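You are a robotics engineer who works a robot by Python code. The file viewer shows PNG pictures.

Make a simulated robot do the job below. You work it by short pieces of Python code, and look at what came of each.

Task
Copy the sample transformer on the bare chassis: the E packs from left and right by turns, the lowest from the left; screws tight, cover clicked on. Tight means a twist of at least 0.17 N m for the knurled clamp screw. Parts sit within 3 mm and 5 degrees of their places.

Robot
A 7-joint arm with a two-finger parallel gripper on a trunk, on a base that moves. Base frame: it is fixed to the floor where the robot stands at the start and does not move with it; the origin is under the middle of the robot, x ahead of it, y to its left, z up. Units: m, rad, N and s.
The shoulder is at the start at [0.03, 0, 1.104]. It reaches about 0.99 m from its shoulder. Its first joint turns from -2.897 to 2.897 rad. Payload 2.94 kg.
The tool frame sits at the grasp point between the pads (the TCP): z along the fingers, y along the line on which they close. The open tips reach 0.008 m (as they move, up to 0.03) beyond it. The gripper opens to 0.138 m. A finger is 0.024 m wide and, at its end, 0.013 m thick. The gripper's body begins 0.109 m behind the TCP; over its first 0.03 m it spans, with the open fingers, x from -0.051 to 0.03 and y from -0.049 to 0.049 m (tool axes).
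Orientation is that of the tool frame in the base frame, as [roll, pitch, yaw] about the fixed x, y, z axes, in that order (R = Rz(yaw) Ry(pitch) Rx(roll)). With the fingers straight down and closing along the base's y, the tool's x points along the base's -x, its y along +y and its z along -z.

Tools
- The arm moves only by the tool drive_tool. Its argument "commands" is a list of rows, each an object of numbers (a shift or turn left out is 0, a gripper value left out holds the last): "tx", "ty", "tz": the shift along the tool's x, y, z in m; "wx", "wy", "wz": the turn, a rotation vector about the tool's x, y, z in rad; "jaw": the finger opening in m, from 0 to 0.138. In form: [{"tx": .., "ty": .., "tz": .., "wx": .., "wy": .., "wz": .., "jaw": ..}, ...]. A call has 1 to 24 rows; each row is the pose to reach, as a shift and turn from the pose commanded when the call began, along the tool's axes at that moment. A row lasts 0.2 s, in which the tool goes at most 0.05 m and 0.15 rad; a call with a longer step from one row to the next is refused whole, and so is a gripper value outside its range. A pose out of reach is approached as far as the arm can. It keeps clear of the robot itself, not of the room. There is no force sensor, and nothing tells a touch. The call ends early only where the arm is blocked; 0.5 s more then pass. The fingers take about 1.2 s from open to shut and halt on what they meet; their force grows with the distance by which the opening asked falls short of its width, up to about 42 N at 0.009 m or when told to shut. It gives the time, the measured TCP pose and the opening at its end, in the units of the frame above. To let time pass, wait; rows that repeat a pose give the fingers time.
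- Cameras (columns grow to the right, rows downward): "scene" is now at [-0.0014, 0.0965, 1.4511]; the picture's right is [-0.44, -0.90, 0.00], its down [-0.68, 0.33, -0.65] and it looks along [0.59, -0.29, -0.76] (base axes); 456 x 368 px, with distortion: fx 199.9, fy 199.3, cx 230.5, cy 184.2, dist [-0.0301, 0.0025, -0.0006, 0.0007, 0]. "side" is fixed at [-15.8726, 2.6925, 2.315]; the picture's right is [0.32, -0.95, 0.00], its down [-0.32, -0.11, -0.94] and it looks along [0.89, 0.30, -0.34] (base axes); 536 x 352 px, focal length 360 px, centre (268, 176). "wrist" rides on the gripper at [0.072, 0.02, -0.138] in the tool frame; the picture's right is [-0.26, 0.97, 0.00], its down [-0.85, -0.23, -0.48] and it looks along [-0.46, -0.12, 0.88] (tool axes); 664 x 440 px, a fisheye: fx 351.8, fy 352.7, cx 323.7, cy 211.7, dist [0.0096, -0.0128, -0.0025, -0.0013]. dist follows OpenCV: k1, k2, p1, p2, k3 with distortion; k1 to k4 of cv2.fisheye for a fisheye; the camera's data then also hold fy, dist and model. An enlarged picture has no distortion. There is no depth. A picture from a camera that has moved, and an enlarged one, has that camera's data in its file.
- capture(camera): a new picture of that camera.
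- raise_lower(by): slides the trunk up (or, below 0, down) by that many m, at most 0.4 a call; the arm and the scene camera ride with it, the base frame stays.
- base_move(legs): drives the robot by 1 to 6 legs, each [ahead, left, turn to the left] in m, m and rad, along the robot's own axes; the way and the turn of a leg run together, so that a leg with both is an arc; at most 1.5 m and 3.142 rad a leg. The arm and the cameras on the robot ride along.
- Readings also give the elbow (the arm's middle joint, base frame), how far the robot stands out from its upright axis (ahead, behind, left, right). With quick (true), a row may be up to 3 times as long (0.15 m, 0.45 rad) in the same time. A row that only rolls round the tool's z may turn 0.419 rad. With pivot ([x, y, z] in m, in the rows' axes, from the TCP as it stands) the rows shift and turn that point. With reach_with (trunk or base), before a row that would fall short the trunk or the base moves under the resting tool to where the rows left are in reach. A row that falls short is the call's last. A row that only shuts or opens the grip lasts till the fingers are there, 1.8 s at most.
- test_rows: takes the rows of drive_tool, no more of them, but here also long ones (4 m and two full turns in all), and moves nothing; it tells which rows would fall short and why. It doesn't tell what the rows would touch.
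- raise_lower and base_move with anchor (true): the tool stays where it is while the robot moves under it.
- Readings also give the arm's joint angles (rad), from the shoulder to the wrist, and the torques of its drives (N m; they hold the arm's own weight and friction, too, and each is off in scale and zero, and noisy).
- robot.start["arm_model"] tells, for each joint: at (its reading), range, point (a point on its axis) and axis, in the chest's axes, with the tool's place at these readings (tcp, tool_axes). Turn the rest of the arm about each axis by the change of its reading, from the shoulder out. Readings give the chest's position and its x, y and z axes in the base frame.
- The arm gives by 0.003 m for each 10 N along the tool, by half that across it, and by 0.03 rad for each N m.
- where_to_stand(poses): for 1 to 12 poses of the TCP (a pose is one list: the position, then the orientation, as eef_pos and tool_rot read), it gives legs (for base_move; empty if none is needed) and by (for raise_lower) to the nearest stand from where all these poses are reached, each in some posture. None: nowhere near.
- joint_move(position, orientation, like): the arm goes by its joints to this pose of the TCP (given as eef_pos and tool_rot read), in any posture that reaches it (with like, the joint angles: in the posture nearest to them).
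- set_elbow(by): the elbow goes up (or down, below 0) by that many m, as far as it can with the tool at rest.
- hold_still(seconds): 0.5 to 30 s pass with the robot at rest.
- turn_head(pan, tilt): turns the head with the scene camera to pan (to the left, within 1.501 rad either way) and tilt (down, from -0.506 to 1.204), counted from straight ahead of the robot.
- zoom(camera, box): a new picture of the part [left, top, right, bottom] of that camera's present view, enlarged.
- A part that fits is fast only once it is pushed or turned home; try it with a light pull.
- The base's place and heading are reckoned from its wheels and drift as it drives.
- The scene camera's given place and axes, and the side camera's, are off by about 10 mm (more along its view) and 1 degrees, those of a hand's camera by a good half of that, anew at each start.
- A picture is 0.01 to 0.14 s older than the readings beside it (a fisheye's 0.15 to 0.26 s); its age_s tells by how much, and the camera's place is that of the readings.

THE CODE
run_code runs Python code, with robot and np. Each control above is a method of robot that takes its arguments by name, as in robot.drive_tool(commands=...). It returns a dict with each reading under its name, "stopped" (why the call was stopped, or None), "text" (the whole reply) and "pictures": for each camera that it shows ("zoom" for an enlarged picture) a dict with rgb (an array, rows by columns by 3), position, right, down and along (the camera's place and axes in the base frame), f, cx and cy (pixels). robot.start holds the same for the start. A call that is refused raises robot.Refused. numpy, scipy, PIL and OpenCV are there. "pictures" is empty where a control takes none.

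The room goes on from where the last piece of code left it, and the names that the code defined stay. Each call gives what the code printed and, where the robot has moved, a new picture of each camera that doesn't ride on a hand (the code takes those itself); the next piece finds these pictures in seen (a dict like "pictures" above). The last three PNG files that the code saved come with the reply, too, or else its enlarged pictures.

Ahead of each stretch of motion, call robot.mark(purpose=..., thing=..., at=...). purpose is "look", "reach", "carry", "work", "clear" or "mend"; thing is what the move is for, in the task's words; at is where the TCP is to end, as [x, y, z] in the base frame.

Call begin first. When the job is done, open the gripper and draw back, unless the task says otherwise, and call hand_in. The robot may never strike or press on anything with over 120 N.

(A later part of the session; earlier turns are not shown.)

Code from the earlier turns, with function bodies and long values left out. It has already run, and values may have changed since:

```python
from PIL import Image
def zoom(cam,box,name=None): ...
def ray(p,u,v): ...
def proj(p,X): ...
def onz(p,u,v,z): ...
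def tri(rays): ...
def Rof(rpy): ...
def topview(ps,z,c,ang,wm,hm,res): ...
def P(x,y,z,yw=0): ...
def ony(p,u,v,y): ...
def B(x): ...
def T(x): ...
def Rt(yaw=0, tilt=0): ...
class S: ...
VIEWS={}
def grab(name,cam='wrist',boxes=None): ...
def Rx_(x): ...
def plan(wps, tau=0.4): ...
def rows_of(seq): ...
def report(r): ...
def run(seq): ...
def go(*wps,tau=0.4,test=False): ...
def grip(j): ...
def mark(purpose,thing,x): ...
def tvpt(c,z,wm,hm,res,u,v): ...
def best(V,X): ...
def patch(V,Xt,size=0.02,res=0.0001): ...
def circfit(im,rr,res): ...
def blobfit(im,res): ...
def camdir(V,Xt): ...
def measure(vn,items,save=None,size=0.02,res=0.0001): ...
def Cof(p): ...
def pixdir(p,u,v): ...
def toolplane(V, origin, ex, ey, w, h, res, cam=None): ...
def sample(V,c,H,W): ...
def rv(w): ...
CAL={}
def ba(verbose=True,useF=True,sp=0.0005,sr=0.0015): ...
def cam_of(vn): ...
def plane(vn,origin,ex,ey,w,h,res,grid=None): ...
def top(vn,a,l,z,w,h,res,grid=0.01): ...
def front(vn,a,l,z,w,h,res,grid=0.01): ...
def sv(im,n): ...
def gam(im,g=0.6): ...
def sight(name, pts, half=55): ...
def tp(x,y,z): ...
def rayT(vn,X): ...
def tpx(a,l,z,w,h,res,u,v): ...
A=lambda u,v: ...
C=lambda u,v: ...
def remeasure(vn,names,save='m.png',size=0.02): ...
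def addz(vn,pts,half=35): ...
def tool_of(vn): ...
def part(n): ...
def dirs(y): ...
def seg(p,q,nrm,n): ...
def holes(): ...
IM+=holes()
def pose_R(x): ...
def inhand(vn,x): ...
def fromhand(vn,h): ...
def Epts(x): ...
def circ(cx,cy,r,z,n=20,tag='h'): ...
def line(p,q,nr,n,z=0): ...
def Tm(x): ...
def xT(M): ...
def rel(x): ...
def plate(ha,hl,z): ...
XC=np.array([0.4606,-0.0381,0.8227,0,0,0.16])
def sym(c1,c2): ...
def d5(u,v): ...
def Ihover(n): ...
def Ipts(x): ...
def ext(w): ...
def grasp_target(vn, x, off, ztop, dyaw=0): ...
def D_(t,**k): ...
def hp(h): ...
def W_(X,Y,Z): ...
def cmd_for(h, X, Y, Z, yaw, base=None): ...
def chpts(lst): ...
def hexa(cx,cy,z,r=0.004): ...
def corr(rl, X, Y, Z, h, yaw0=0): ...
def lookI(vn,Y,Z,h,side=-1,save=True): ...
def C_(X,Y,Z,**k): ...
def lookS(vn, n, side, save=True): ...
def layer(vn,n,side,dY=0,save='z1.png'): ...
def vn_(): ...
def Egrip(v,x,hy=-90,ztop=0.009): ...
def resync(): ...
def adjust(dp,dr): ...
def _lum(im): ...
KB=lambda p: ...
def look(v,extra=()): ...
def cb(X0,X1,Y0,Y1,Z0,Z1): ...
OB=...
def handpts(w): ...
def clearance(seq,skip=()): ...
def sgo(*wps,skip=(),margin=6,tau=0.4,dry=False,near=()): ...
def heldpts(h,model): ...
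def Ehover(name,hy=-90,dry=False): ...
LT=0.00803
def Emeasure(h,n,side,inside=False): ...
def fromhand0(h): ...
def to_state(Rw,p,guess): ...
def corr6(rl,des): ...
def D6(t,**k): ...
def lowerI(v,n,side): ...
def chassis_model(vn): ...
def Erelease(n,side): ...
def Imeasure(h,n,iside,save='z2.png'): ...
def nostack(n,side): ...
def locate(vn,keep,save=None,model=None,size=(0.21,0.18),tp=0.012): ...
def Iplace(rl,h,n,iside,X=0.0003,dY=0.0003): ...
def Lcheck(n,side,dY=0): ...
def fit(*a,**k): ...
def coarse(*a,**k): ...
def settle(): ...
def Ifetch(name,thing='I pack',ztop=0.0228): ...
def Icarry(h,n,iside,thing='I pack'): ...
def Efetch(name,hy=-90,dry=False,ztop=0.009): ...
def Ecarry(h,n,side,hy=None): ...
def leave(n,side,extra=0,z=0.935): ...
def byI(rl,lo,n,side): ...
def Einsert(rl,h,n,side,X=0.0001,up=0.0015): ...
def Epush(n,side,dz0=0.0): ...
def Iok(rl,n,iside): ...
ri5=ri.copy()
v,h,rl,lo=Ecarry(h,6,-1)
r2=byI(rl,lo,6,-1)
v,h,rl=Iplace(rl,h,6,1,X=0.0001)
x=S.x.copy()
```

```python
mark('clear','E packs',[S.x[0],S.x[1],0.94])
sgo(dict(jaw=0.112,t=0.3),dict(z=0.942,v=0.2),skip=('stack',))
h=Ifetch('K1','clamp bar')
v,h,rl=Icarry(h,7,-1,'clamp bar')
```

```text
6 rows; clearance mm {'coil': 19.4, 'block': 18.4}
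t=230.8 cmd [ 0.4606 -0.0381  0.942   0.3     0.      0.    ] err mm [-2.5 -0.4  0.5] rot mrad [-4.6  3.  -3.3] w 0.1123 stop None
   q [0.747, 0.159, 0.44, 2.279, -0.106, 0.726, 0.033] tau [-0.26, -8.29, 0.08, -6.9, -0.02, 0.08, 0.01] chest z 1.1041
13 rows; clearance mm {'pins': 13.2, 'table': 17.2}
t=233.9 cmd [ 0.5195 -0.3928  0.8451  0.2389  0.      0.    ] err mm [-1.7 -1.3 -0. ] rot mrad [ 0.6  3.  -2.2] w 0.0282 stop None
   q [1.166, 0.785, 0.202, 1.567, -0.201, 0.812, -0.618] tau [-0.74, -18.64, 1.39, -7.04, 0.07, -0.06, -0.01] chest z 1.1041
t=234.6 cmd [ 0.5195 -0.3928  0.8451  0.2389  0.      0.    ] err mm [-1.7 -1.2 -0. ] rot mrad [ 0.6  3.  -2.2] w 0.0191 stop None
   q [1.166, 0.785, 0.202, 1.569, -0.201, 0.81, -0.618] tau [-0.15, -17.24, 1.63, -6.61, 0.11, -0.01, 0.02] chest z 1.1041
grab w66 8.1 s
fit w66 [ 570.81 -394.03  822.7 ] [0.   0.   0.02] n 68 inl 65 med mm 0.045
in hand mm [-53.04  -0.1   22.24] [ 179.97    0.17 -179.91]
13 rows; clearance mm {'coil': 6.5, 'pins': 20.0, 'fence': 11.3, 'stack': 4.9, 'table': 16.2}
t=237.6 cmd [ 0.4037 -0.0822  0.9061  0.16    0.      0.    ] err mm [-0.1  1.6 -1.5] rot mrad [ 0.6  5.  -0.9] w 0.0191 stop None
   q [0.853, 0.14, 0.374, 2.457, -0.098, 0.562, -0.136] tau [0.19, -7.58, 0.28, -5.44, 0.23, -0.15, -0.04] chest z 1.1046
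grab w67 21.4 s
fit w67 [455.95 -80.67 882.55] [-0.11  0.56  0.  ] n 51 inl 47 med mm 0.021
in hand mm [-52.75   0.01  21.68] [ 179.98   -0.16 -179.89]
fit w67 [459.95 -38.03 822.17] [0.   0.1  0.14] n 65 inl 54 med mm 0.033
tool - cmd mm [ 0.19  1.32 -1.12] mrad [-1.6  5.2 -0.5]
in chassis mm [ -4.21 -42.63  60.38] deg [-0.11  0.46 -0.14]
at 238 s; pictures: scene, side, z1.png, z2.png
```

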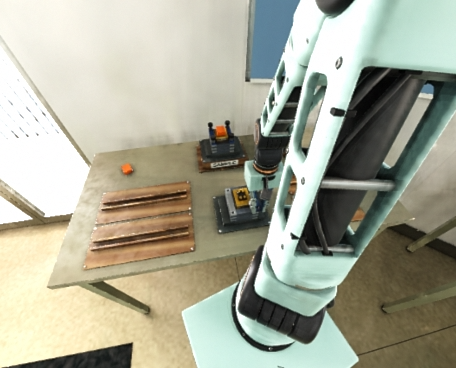

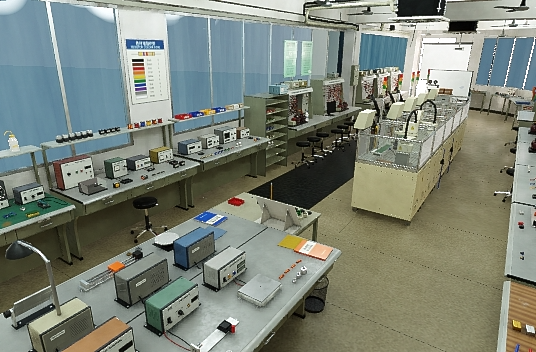

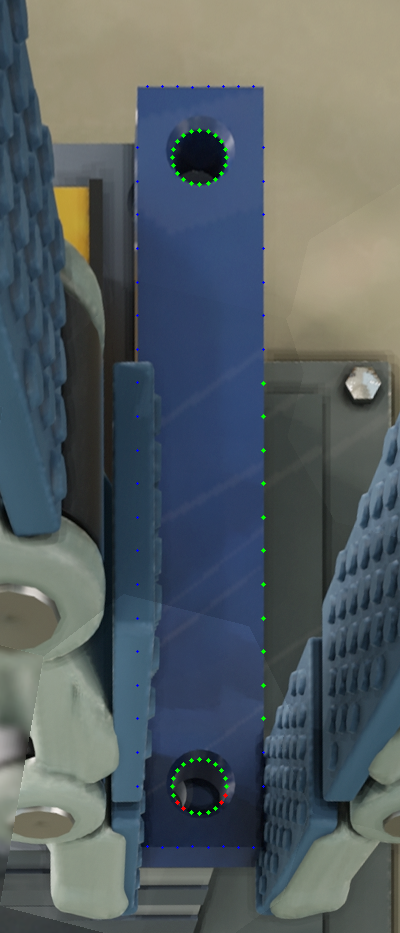

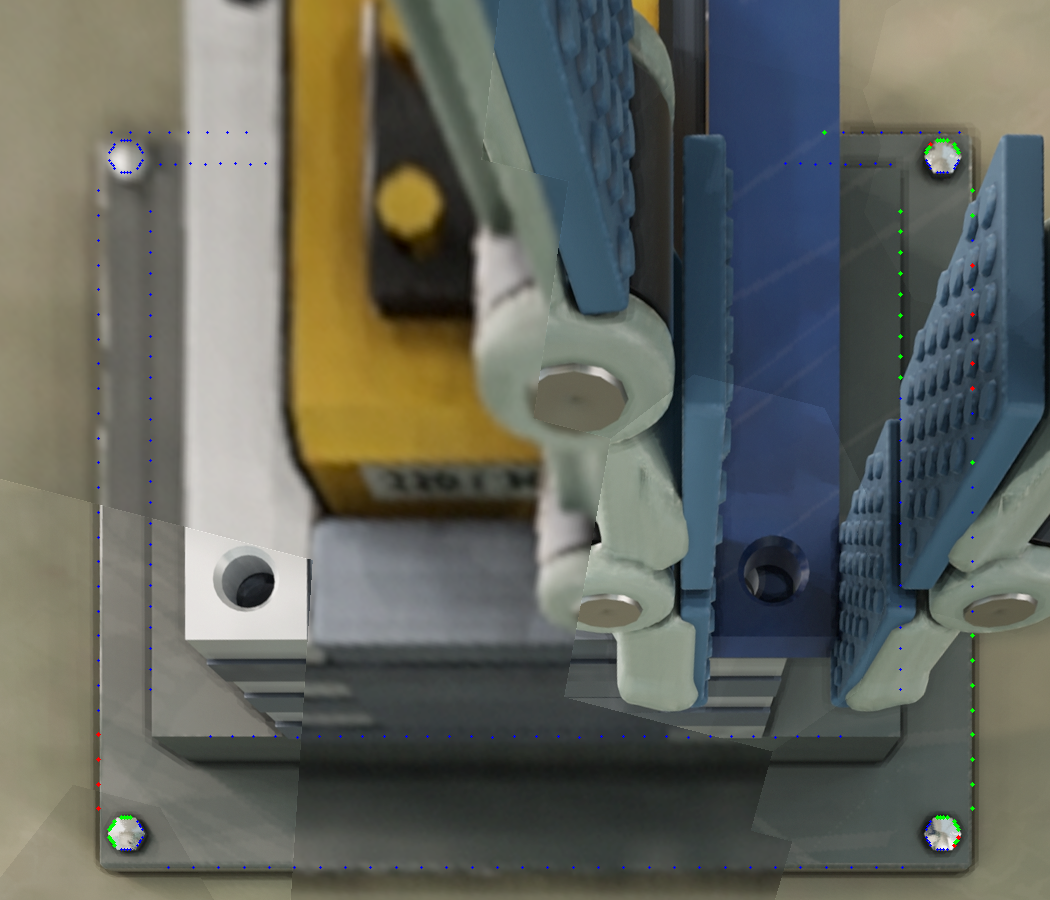

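```python
def Kplace(rl,h,iside):
    t=corr(rl,0.0004,iside*0.038+0.0002,LT*7+0.0008,h)
    go(D_(t,z=t[2]+0.0018,v=0.03),D_(t,v=0.012));settle()
    return Imeasure(h,7,iside)
v,h,rl=Kplace(rl,h,-1)
```

```text
t=239.2 cmd [ 0.4083 -0.0774  0.9028  0.2989  0.      0.    ] err mm [-1.2  0.4 -0.9] rot mrad [-3.6  2.  -1.3] w 0.0191 stop None
   q [0.836, 0.154, 0.374, 2.456, -0.112, 0.546, -0.106] tau [0.06, -8.22, 0.18, -6.09, 0.22, -0.12, -0.04] chest z 1.1046
grab w68 20.2 s
fit w68 [459.54 -77.12 880.73] [-0.23  0.49 -0.07] n 50 inl 48 med mm 0.019
in hand mm [-52.44   0.06  21.27] [ 179.98   -0.38 -179.82]
fit w68 [459.85 -38.98 823.05] [0.   0.31 0.12] n 62 inl 56 med mm 0.042
tool - cmd mm [-0.79  1.09 -1.32] mrad [-3.6 -3.4 -2.7]
in chassis mm [ -0.7  -38.13  57.67] deg [-0.23  0.18 -0.19]
at 240 s; pictures: scene, side, z1.png, z2.png
```

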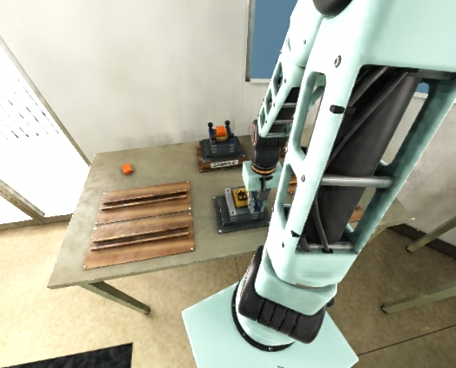

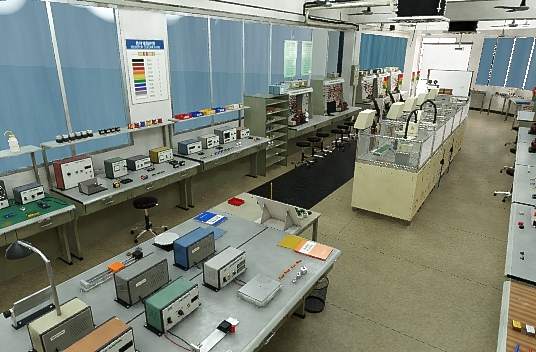

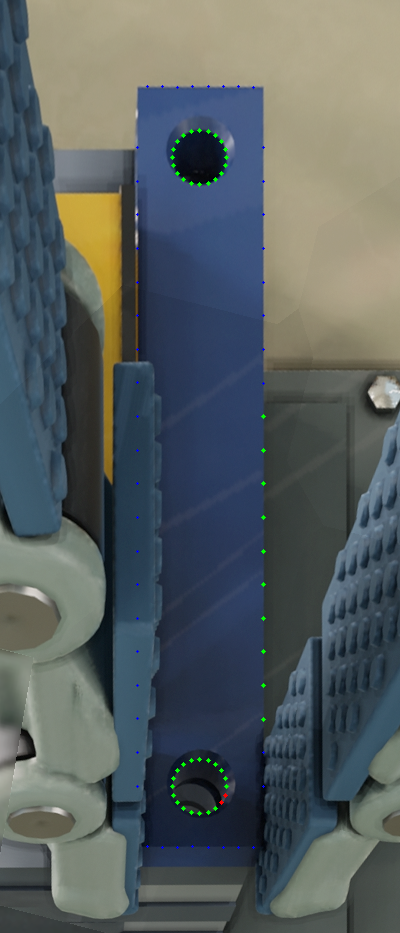

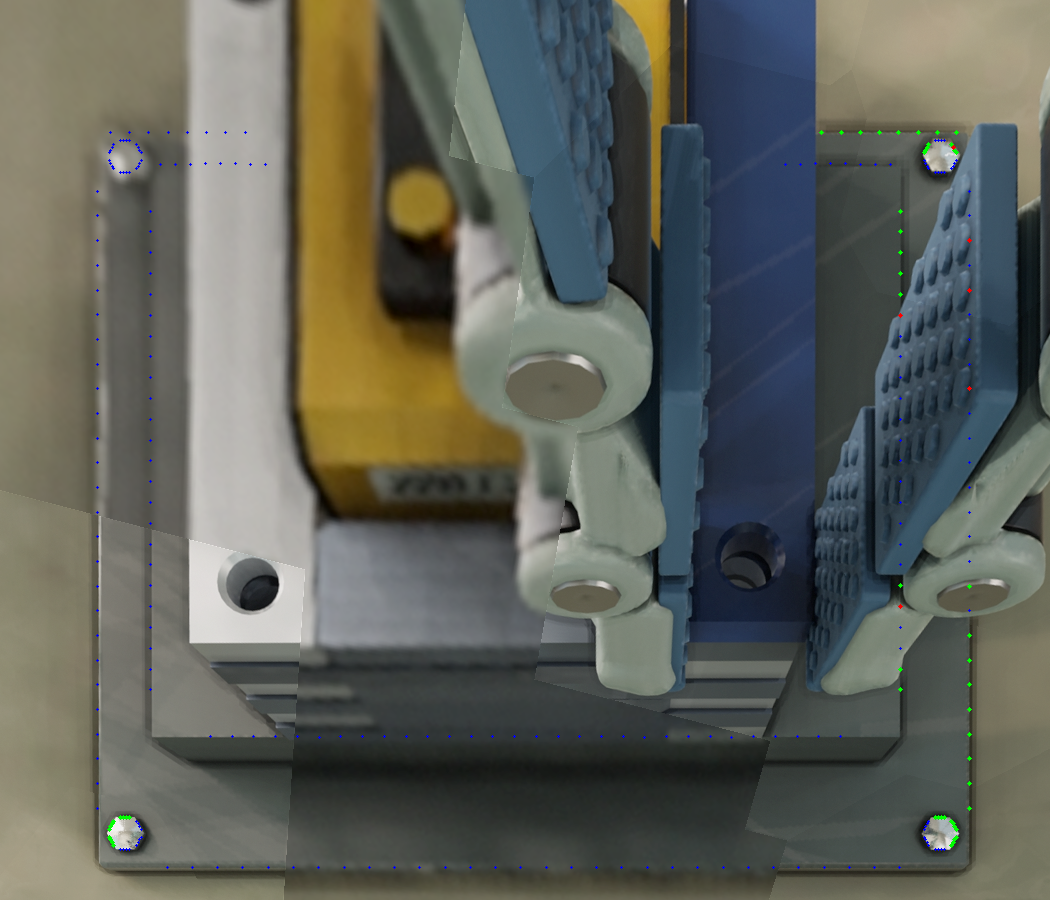

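```python
addz(v,[tuple(W_(-0.0475,0.038,0.048))+(40,),tuple(W_(-0.05,0.0,0.048))+(40,),tuple(W_(0.0,0.045,0.048))+(40,),tuple(W_(0.05,0.04,0.048))+(40,)])
xi=np.r_[W_(0.0008,0.0385,LT*6),0,0,0.2];M=[e[:3]+('h',) for e in IM]+circ(-0.0475,0,0.0051,0,20)
kp=lambda p:p[0]<-0.03 or p[1]>0.003
x=coarse(v,M,xi,kp,rng=(0.002,0.002,0.002));x=fit(v,M,x,free=(0,1,2,5),wins=(0.0006,0.0004,0.0003),keep=kp,save='z1.png',size=(0.06,0.14));rel(x)
sv(gam(top(v,XC[0]-0.052,XC[1],XC[2]+6*LT,0.11,0.03,0.0001,0.005),0.6),'z2.png')
```

```text
fit w68 [460.43   0.22 870.93] [0.  0.  0.4] n 76 inl 76 med mm 0.007
in chassis mm [-0.07 38.33 48.23] deg [0.   0.   0.24]
at 240 s; pictures: z1.png, z2.png
```

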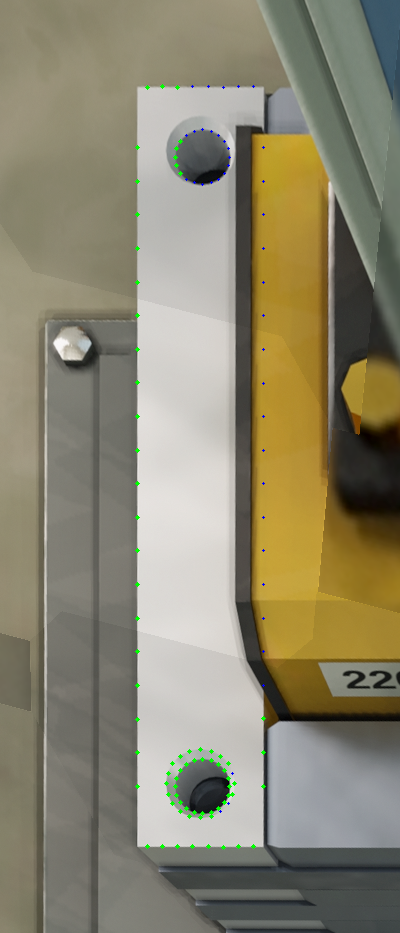

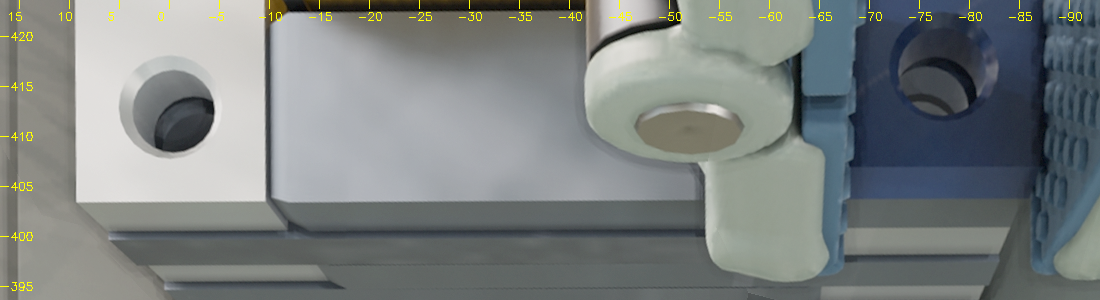

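```python
S.held=None
go(dict(dz=-0.0009,da=0.0002,t=0.3))
mark('clear','clamp bar',[S.x[0]-0.003,S.x[1],S.x[2]+0.02])
go(dict(jaw=0.028,dz=0.0003,t=0.3),dict(dz=0.022,da=-0.004,v=0.1))
OB['barR']=cb(-0.057,0.057,-0.0475,-0.0285,0,LT*7)
def Ifetch(name,thing='I pack',ztop=0.0228):
    g,y,xi=Ihover(name);mark('reach',thing,[g[0],g[1],0.845])
    sgo(dict(a=S.x[0]+0.01,l=-0.14,z=S.x[2]+0.005,jaw=0.028),dict(a=g[0]+0.0005,l=g[1],z=0.895,yaw=y+0.1),dict(z=0.862,v=0.12),dict(z=0.8223+ztop,v=0.06),skip=('Itray',),near=('coil',))
    r=grip(0.0)
    v=vn_();sight(v,Ipts(xi));x=coarse(v,IM,xi,yaws=(-0.4,0,0.4));x=fit(v,IM,x,free=(0,1,2,5),wins=(0.0008,0.0005,0.0003),save='z1.png',size=(0.06,0.14))
    h=inhand(v,x);hp(h);assert 0.0205<h[1][2]<0.025 and 0.0185<r['gripper_width']<0.02;return h
h=Ifetch('K2','clamp bar')
v,h,rl=Icarry(h,7,1,'clamp bar')
```

```text
t=240.6 cmd [ 0.4085 -0.0774  0.9019  0.2989  0.      0.    ] err mm [-1.2  0.2 -0.2] rot mrad [-3.6  2.  -3.3] w 0.0191 stop None
   q [0.836, 0.155, 0.374, 2.456, -0.113, 0.545, -0.105] tau [-0.2, -7.82, 0.18, -6.0, 0.08, -0.12, 0.01] chest z 1.1046
t=242.2 cmd [ 0.4045 -0.0774  0.9242  0.2989  0.      0.    ] err mm [0.5 1.1 1.4] rot mrad [-3.6 -0.  -3.3] w 0.0284 stop None
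   q [0.852, 0.079, 0.382, 2.449, -0.054, 0.62, -0.164] tau [0.11, -6.76, 0.11, -6.16, 0.24, 0.11, 0.03] chest z 1.1046
14 rows; clearance mm {'coil': 7.8, 'pins': 21.6, 'stack': 24.4, 'table': 17.2, 'barR': 16.5}
t=245.3 cmd [ 0.5185 -0.4576  0.8451  2.3428  0.      0.    ] err mm [-1.1 -0.3  0.4] rot mrad [-0.7  4.  -3. ] w 0.0284 stop None
   q [1.23, 0.894, 0.206, 1.351, -0.206, 0.922, -0.749] tau [-0.32, -19.58, 1.31, -7.42, 0.09, -0.13, -0.05] chest z 1.1049
t=246.0 cmd [ 0.5185 -0.4576  0.8451  2.3428  0.      0.    ] err mm [-1.2 -0.5  0.4] rot mrad [-0.7  4.  -3. ] w 0.0195 stop None
   q [1.23, 0.892, 0.204, 1.353, -0.206, 0.922, -0.747] tau [-0.97, -19.83, 1.27, -7.6, 0.17, 0.01, -0.02] chest z 1.1049
grab w69 7.7 s
fit w69 [ 569.91 -456.42  822.48] [0.   0.   1.87] n 60 inl 56 med mm 0.047
in hand mm [-52.78  -0.27  22.81] [-179.96    0.23 -179.69]
17 rows; clearance mm {'coil': 6.4, 'pins': 11.7, 'fence': 11.4, 'stack': 4.8, 'table': 15.5}
t=249.9 cmd [0.4037 0.006  0.9067 0.16   0.     0.    ] err mm [-1.2 -0.6  0.5] rot mrad [ 0.6  8.  -0.9] w 0.0195 stop None
   q [0.782, 0.127, 0.606, 2.48, -0.133, 0.567, 0.195] tau [-0.34, -6.62, 0.23, -6.01, 0.18, -0.11, -0.08] chest z 1.1061
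grab w70 21.7 s
fit w70 [454.68   5.31 884.78] [ 0.06  0.65 -0.23] n 52 inl 50 med mm 0.019
in hand mm [-52.35  -0.16  22.1 ] [-179.97   -0.19 -179.66]
fit w70 [459.89 -38.69 822.64] [-0.01  0.1  -0.01] n 53 inl 51 med mm 0.051
tool - cmd mm [-0.76 -0.24  0.55] mrad [0.7 6.2 2. ]
in chassis mm [-5.32 44.   62.14] deg [ 0.06  0.55 -0.22]
at 250 s; pictures: scene, side, z1.png, z2.png
```

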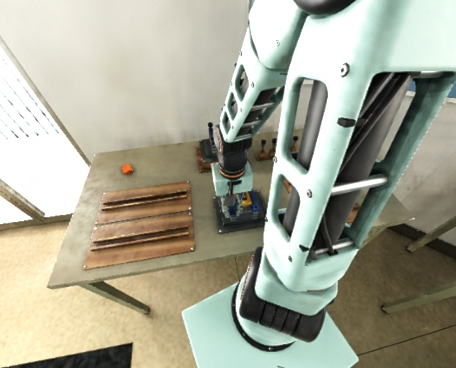

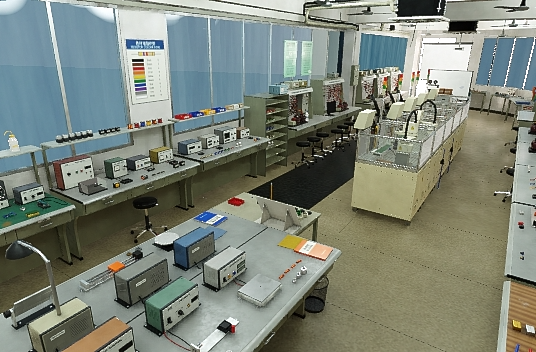

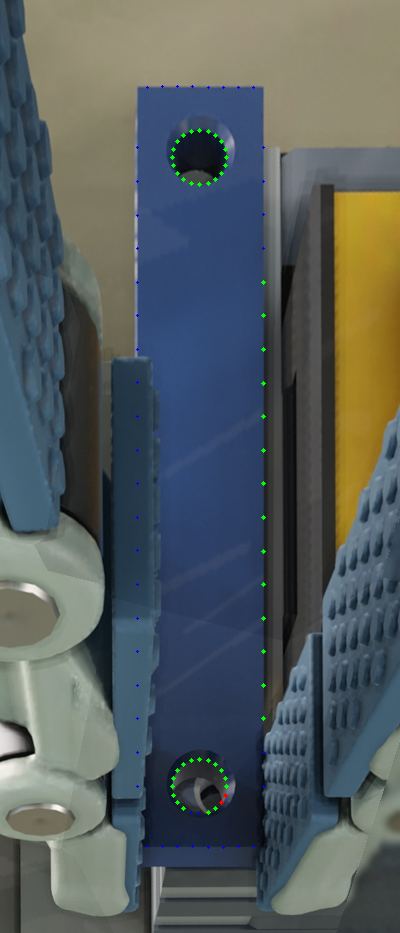

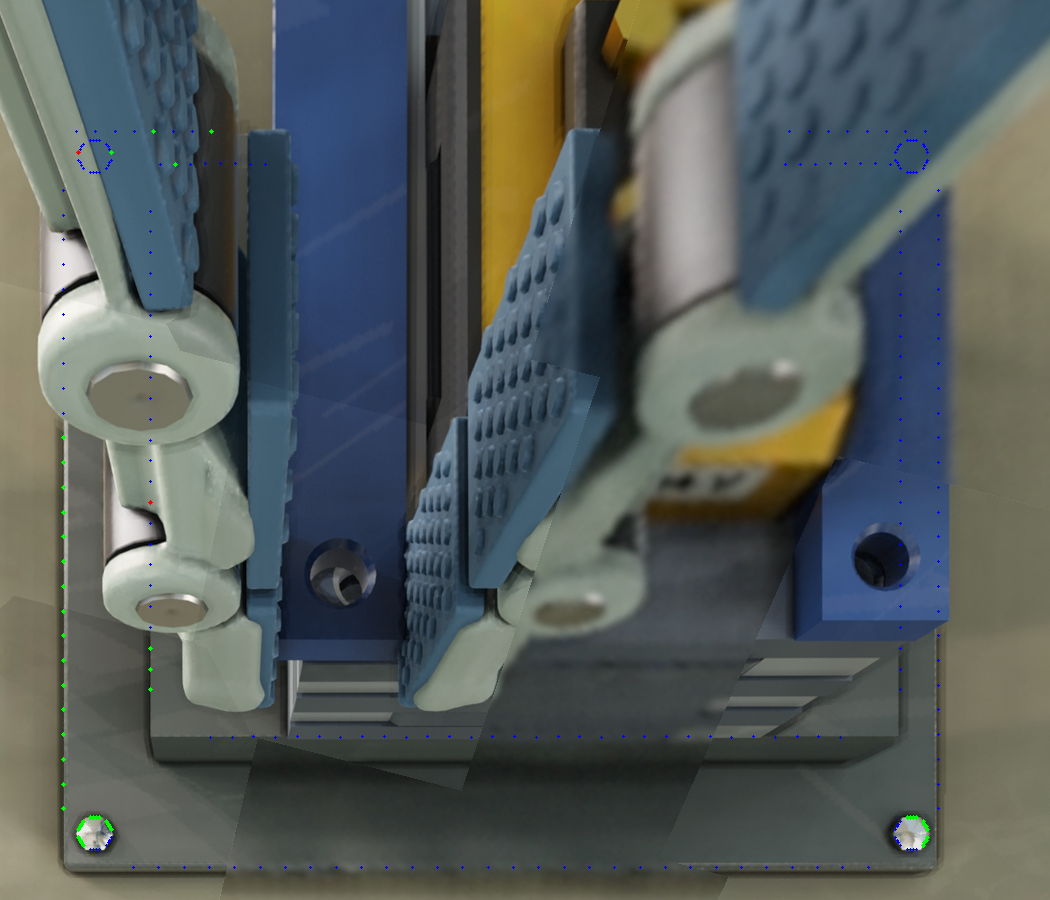

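```python
rl[2]+=0.0003
v,h,rl=Kplace(rl,h,1)
addz(v,[tuple(W_(-0.05,-0.038,0.052))+(40,),tuple(W_(-0.055,0.0,0.045))+(40,)])
sv(gam(top(v,XC[0]-0.052,XC[1],XC[2]+6*LT,0.11,0.03,0.0001,0.005),0.6),'z3.png')
```

```text
t=251.4 cmd [0.4094 0.     0.9013 0.3829 0.     0.    ] err mm [ 0.5 -0.9 -0.5] rot mrad [-1.6 -0.  -0.7] w 0.0195 stop None
   q [0.778, 0.159, 0.585, 2.471, -0.169, 0.545, 0.206] tau [-0.28, -6.36, -0.29, -4.64, -0.1, -0.03, 0.09] chest z 1.1062
grab w71 21.2 s
fit w71 [461.97  -0.77 879.35] [-0.07  0.47 -0.02] n 50 inl 47 med mm 0.024
in hand mm [-52.    -0.07  21.45] [-179.98   -0.47 -179.64]
fit w71 [461.48 -38.98 822.45] [-0.    0.1   0.17] n 59 inl 57 med mm 0.030
tool - cmd mm [-0.47 -0.11 -0.33] mrad [-1.6 -1.8 -0.9]
in chassis mm [ 0.5  38.21 56.9 ] deg [-0.07  0.37 -0.19]
at 252 s; pictures: scene, side, z1.png, z2.png, z3.png
```

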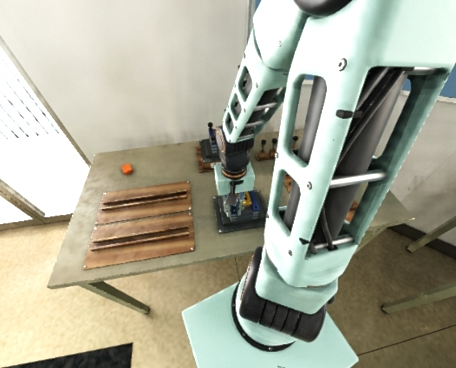

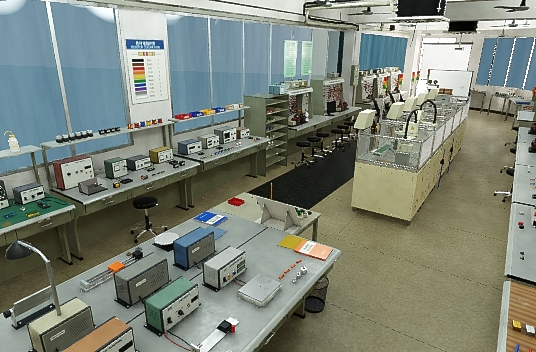

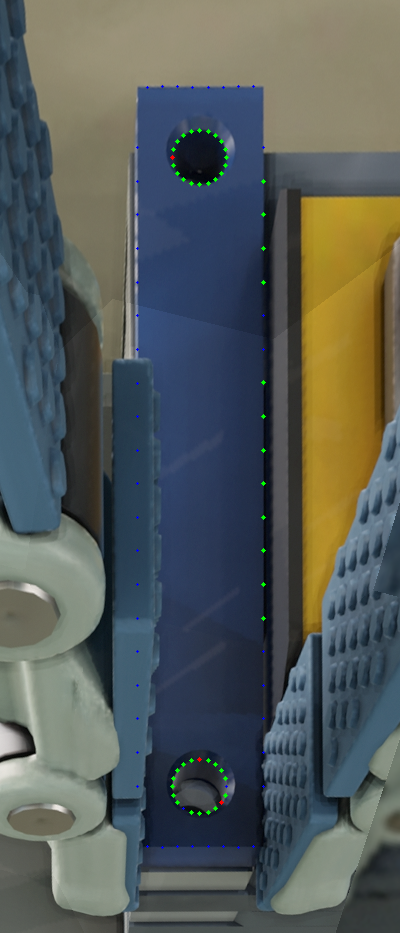

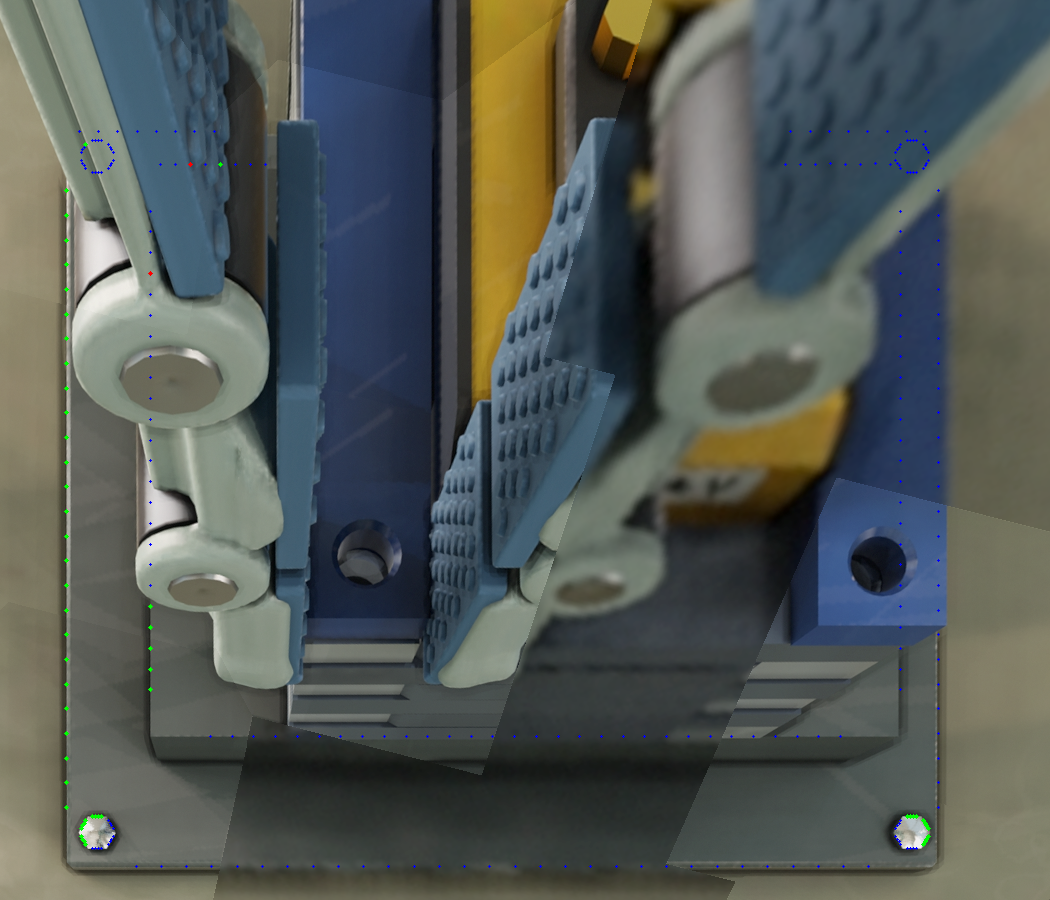

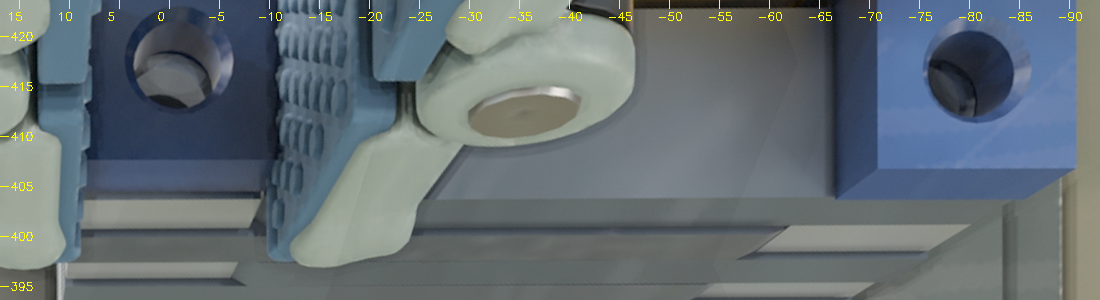

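```python
print({n:CAL['P'][n] for n in CAL['P'] if n.startswith('bSr')})
sv(gam(front('w2',0.732,-0.273,0.86,0.22,0.14,0.00018),0.7),'z1.png')
sv(gam(front('w1',0.732,-0.273,0.86,0.22,0.14,0.00018),0.7),'z2.png')
sv(gam(front('s1',0.732,-0.273,0.86,0.22,0.14,0.00018),0.7),'z3.png')
```

```text
{'bSrFL': array([ 0.7425, -0.1776,  0.804 ]), 'bSrNL': array([ 0.7196, -0.1772,  0.8034]), 'bSrNR': array([ 0.7204, -0.3677,  0.8028])}
at 252 s; pictures: z1.png, z2.png, z3.png
```

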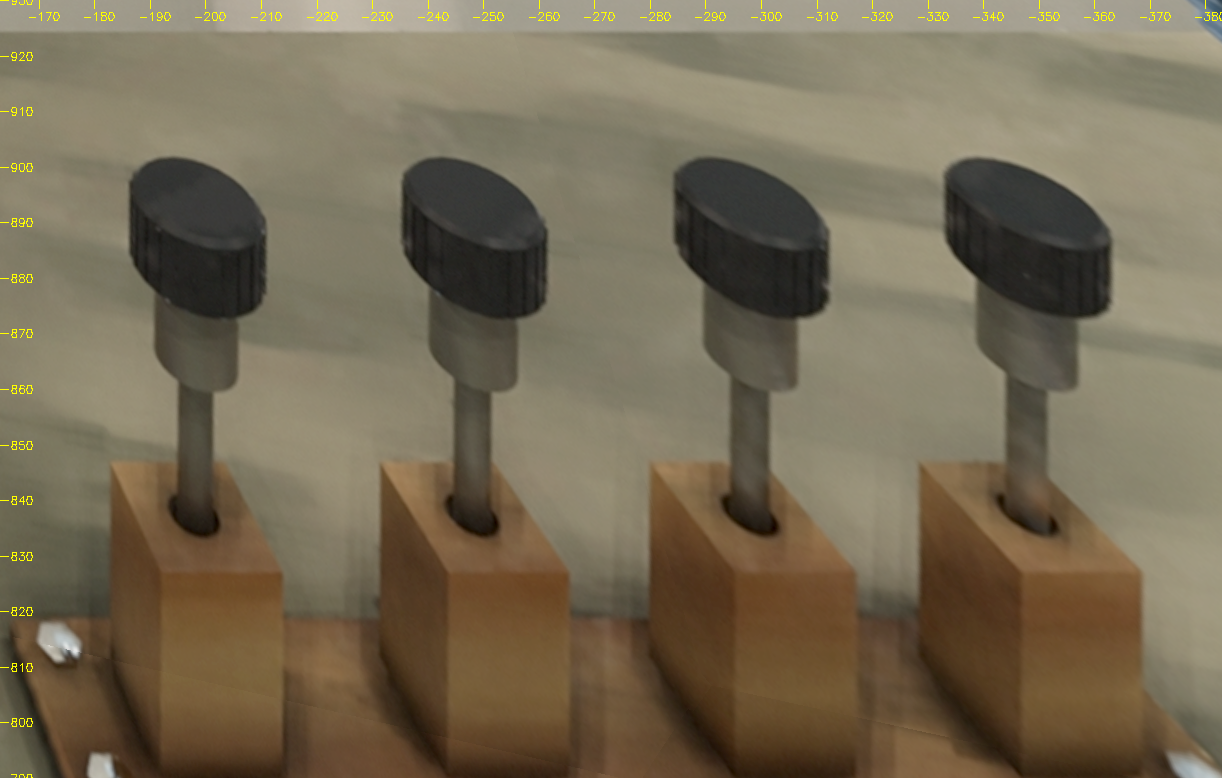

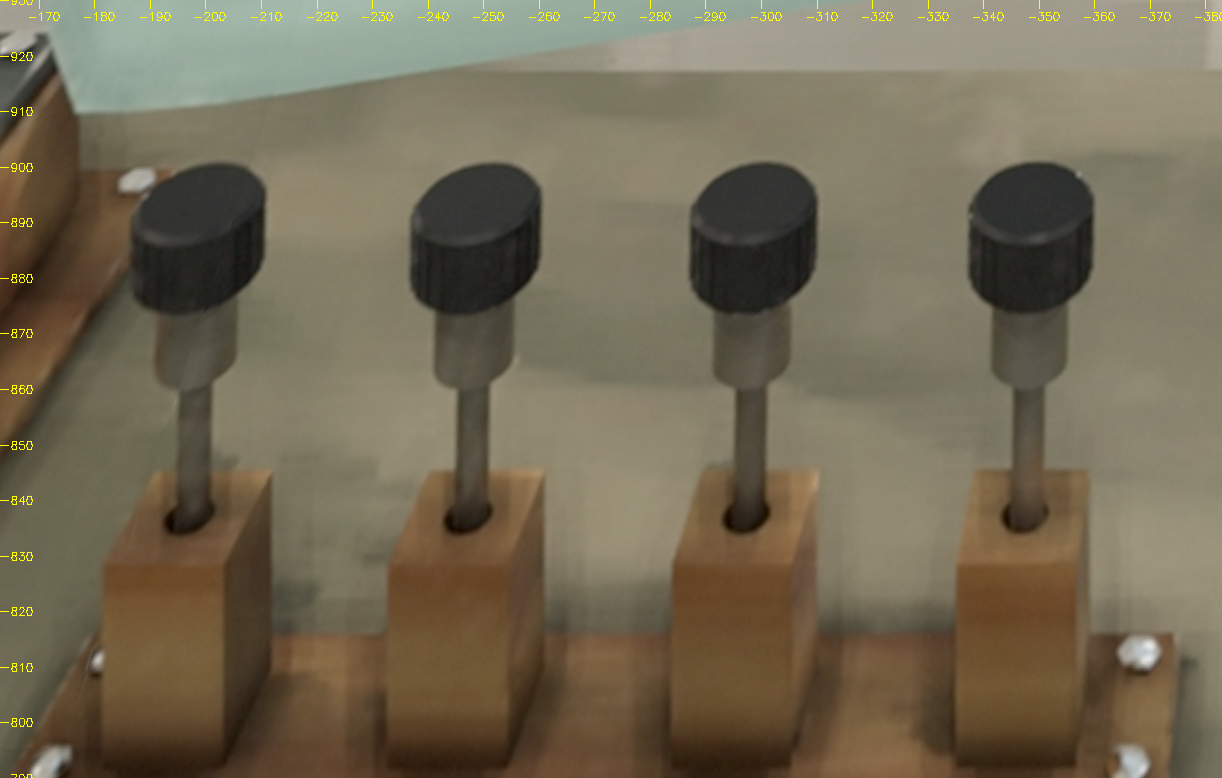

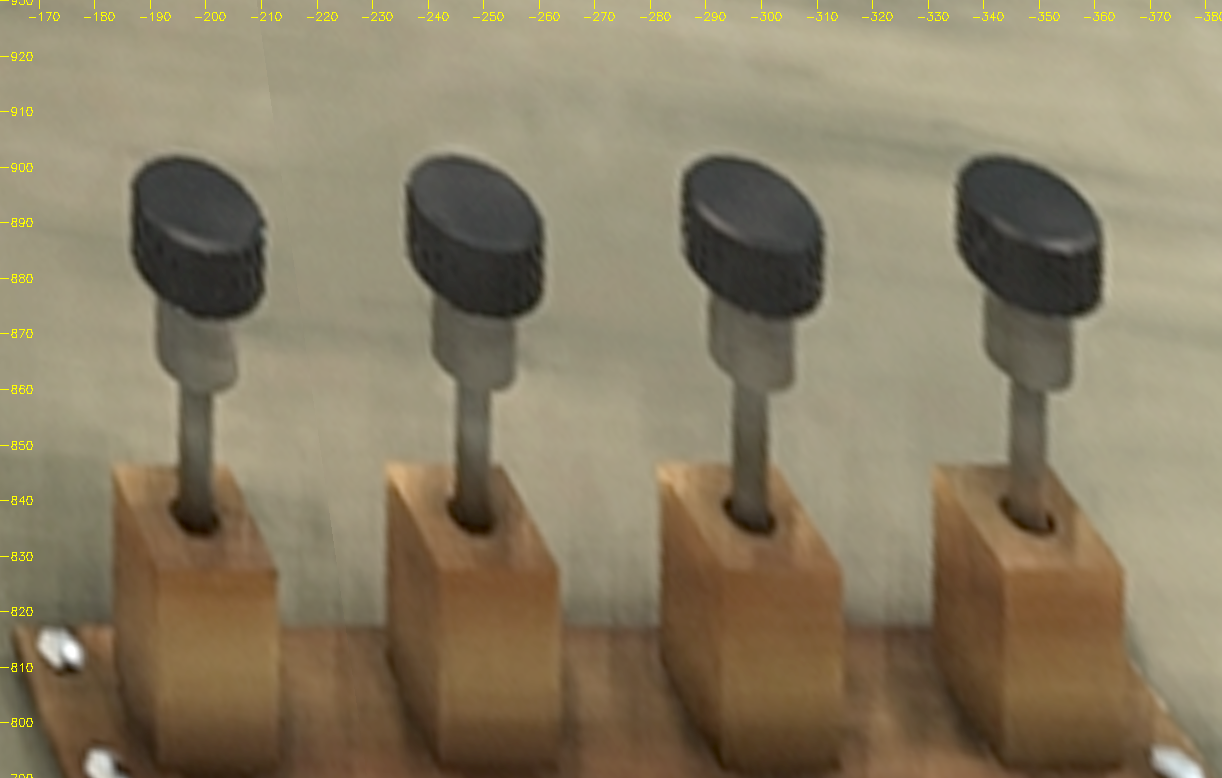

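```python
S.held=None
mark('clear','clamp bar',[S.x[0]-0.003,S.x[1],S.x[2]+0.04])
go(dict(jaw=0.030,dz=0.0002,t=0.3),dict(z=0.945,da=-0.004,v=0.12))
OB['barL']=cb(-0.057,0.057,0.0285,0.0475,0,LT*7);OB['screws']=(np.array([0.72,-0.361,0.79]),np.array([0.744,-0.186,0.894]))
SC=[np.array([0.7322,l,0.8937]) for l in(-0.1985,-0.2485,-0.2985,-0.3485)]
for s in SC: go(dict(a=s[0],l=s[1],z=0.96,yaw=80),dict(z=0.908),test=True)
s=SC[0];mark('reach','clamp screw',[s[0],s[1],0.909])
sgo(dict(a=0.5,l=-0.1,z=0.965,yaw=28,jaw=0.034),dict(a=s[0]-0.04,l=s[1],z=0.96,yaw=70),dict(a=s[0],z=0.935,yaw=80,v=0.12),dict(z=0.926,v=0.05),near=('screws',))
settle();v=vn_();sight(v,[tuple(s)+(45,),(s[0],s[1],0.84,45),tuple(SC[1])+(45,)])
sv(VIEWS[v]['full']['rgb'],'w.png');sv(gam(top(v,s[0],s[1],s[2],0.06,0.06,0.0001,0.005),0.5),'z1.png')
```

```text
t=253.8 cmd [0.4054 0.     0.945  0.3829 0.     0.    ] err mm [-0.1  0.2 -1.2] rot mrad [-1.6 -0.  -0.7] w 0.0289 stop None
   q [0.815, 0.009, 0.604, 2.443, -0.007, 0.691, 0.054] tau [-0.31, -5.72, -0.21, -6.97, 0.16, 0.07, 0.05] chest z 1.1061
13 rows: every row is in reach
13 rows: every row is in reach
13 rows: every row is in reach
14 rows: every row is in reach
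14 rows; clearance mm {'pins': 16.0, 'screws': 4.1}
t=256.8 cmd [ 0.7322 -0.1985  0.926  80.      0.      0.    ] err mm [-0.3 -0.6 -1.1] rot mrad [-1.7  1.9 -2.1] w 0.0343 stop None
   q [0.833, 0.965, 0.565, 1.066, -0.487, 1.232, -1.442] tau [0.42, -20.84, 3.63, -7.95, 0.08, -0.05, 0.04] chest z 1.1041
grab w72 8.4 s
at 257 s; pictures: scene, side, w.png, z1.png
```

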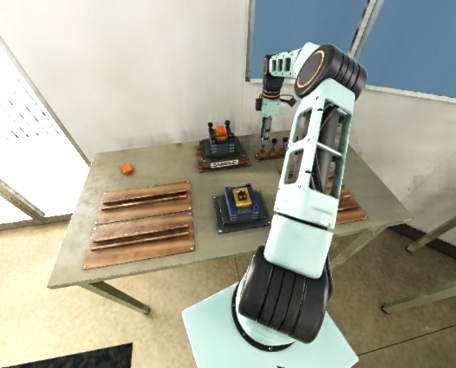

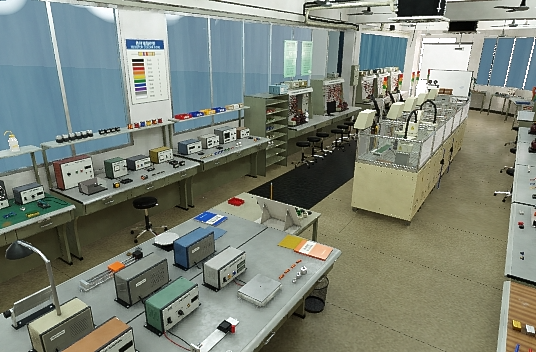

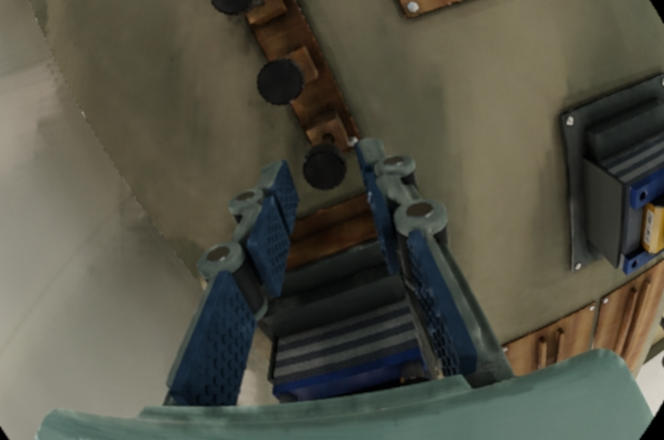

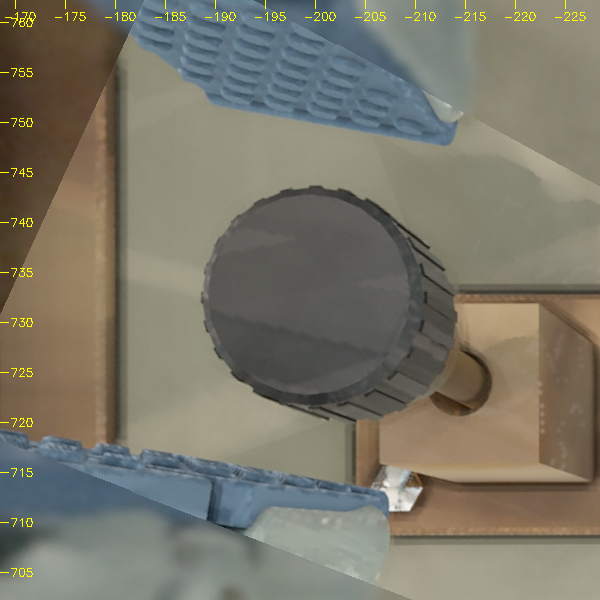

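```python
def ocirc(r,z,n,tag): return [(e[0],e[1],-e[2],tag) for e in circ(0,0,r,z,n)]
HD=ocirc(0.0100,0,48,'h')+ocirc(0.01105,-0.001,48,'e')
def head(v,x0,free=(0,1),save='z1.png',rng=(0.003,0.003,0)):
    x=coarse(v,HD,np.r_[x0[:3],0,0,0],rng=rng,pol=False);return fit(v,HD,x,free=free,wins=(0.0005,0.0004,0.0003),pol=False,save=save,size=(0.05,0.05))
x=head(v,s);head(v,s,free=(0,1,2),save=None)
Rw,pw=tool_of(v);d=x[:3]+[0,0,0.0157]-pw;print(d*1000)
t=S.x.copy();t[:3]+=d
go(D_(t,v=0.04));r=grip(0.0)
v=vn_();sight(v,[tuple(s)+(45,),(s[0],s[1],0.84,45)])
x=head(v,s);Rw,pw=tool_of(v);print('head in hand',Rw.T@(x[:3]-pw)*1000)
cam=(CAL['Rc'],CAL['tc'])
sv(gam(toolplane(VIEWS[v],[0,0,0.06],[0,-1,0],[0,0,1],0.05,0.12,0.00013,cam),0.6),'z2.png')
```

```text
fit w72 [ 732.8  -199.34  893.7 ] [0. 0. 0.] n 67 inl 62 med mm 0.044
fit w72 [ 732.75 -199.44  893.96] [0. 0. 0.] n 70 inl 61 med mm 0.045
[  0.8774   0.1212 -16.    ]
t=258.6 cmd [ 0.7331 -0.1984  0.91   80.      0.      0.    ] err mm [-1.  -1.5  0.1] rot mrad [-1.9  0.9 -2.1] w 0.0343 stop None
   q [0.833, 0.981, 0.557, 1.084, -0.492, 1.199, -1.436] tau [-0.15, -19.94, 3.22, -7.51, 0.11, -0.08, 0.0] chest z 1.1041
t=259.4 cmd [ 0.7331 -0.1984  0.91   80.      0.      0.    ] err mm [-1.  -1.6 -0.2] rot mrad [-1.9  0.9 -2.1] w 0.0217 stop None
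   q [0.833, 0.981, 0.557, 1.084, -0.492, 1.199, -1.435] tau [-0.41, -20.72, 3.51, -7.69, 0.05, 0.02, -0.01] chest z 1.1041
grab w73 6.7 s
fit w73 [ 732.46 -199.36  893.7 ] [0. 0. 0.] n 64 inl 59 med mm 0.072
head in hand [-0.6694 -0.302  16.0985]
at 259 s; pictures: scene, side, z1.png, z2.png
```

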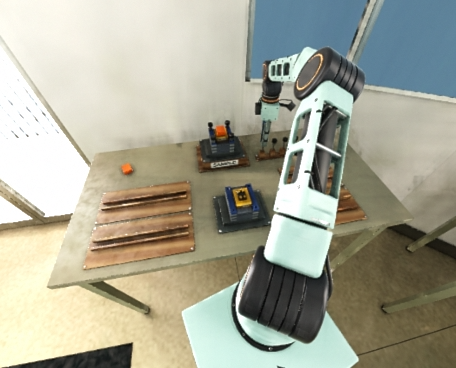

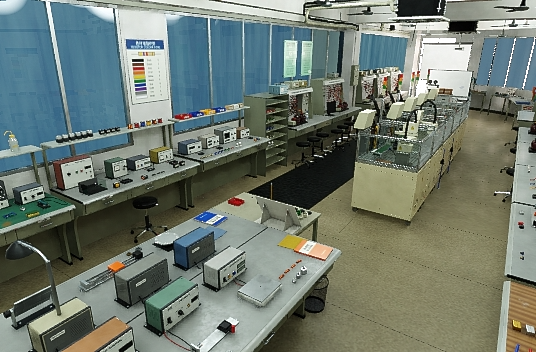

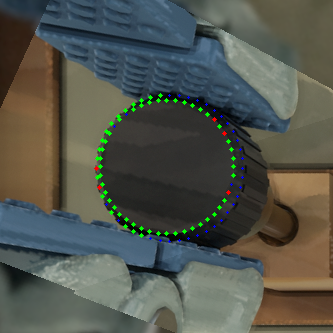

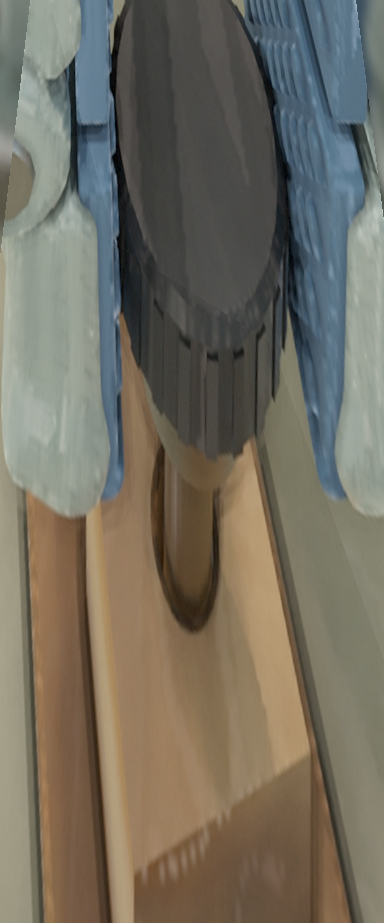

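```python
def screwpts(z0=0.016): return np.array([(r*np.cos(t),r*np.sin(t),z0+z) for r,z in[(.011,0),(.011,.0135),(.007,.029),(.003,.05),(.003,.07),(.003,.093)] for t in np.arange(0,6.28,0.785)])
S.held=screwpts()
HO=dict(LF=(-0.0475,0.038),RB=(0.0475,-0.038),RF=(-0.0475,-0.038),LB=(0.0475,0.038))
p=W_(HO['LF'][0]+0.0003,HO['LF'][1]+0.0002,0)
mark('carry','clamp screw',[p[0],p[1],0.927])
w=[dict(dz=0.046,v=0.1),dict(a=0.66,l=-0.17,z=1.01,yaw=100),dict(a=0.56,l=-0.1,z=1.03,yaw=125),dict(a=p[0],l=p[1],z=1.028,yaw=168),dict(z=0.996,v=0.1)]
sgo(*w,skip=('screws','table'),dry=True)
r=sgo(*w,skip=('screws','table'),near=('barL',));print(r['text'])
settle();v=vn_()
look(v,[(-0.0475,0.038,0.058,45),(-0.0475,0.038,0.13,55),(-0.0475,-0.038,0.056,35),(0.0475,0.038,0.056,35)])
sv(VIEWS[v]['full']['rgb'],'w.png');locate(v,KB,'z2.png',tp=0.03)
sv(gam(top(v,p[0],p[1],XC[2]+7*LT,0.04,0.04,0.00006,0.005),0.6),'z1.png')
```

```text
17 rows; clearance mm {'coil': 11.5, 'pins': 14.9, 'stack': 16.1, 'barL': 8.1}
17 rows: every row is in reach
17 rows; clearance mm {'coil': 11.5, 'pins': 14.9, 'stack': 16.1, 'barL': 8.1}
t=263.4 cmd [  0.4133  -0.       0.996  168.       0.       0.    ] err mm [-0.6  1.4 -0.2] rot mrad [-0.4 10.3 -3. ] w 0.0217 stop None
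   q [1.009, -0.112, 0.757, 2.346, 0.098, 0.887, -2.981] tau [-0.77, -3.68, -0.45, -7.54, 0.07, 0.04, 0.04] chest z 1.1041
time: 263.4
eef_pos: [0.398, -0.109, 0.9958]
tool_rot: [3.139, 0.01, -0.483]
gripper_width: 0.0217
joint angles: [1.009, -0.112, 0.757, 2.346, 0.098, 0.887, -2.981]
joint torques: [-0.77, -3.68, -0.45, -7.54, 0.07, 0.04, 0.04]
elbow: [0.1188, -0.0179, 1.4648]
joints allow a turn about the tool's z of: [6.283, 0.0]
trunk travel left (down, up): [-0.325, 0.129]
robot x, y, heading: [0.0817, -0.0457, -0.006]
stands out: [0.397, 0.283, 0.283, 0.283]
chest position: [0.0818, -0.0451, 1.1041]
chest axes: [[1.0, -0.0046, 0.0], [0.0046, 1.0, 0.0001], [0.0, -0.0001, 1.0]]
head pan, tilt: [-0.456, 0.859]
grab w74 23.5 s
fit w74 [460.27 -38.64 823.33] [-0.01  0.1   0.13] n 152 inl 139 med mm 0.044
tool - cmd mm [-0.39  2.11 -0.7 ] mrad [-0.7  6.7 -2.5]
at 264 s; pictures: scene, side, w.png, z2.png, z1.png
```

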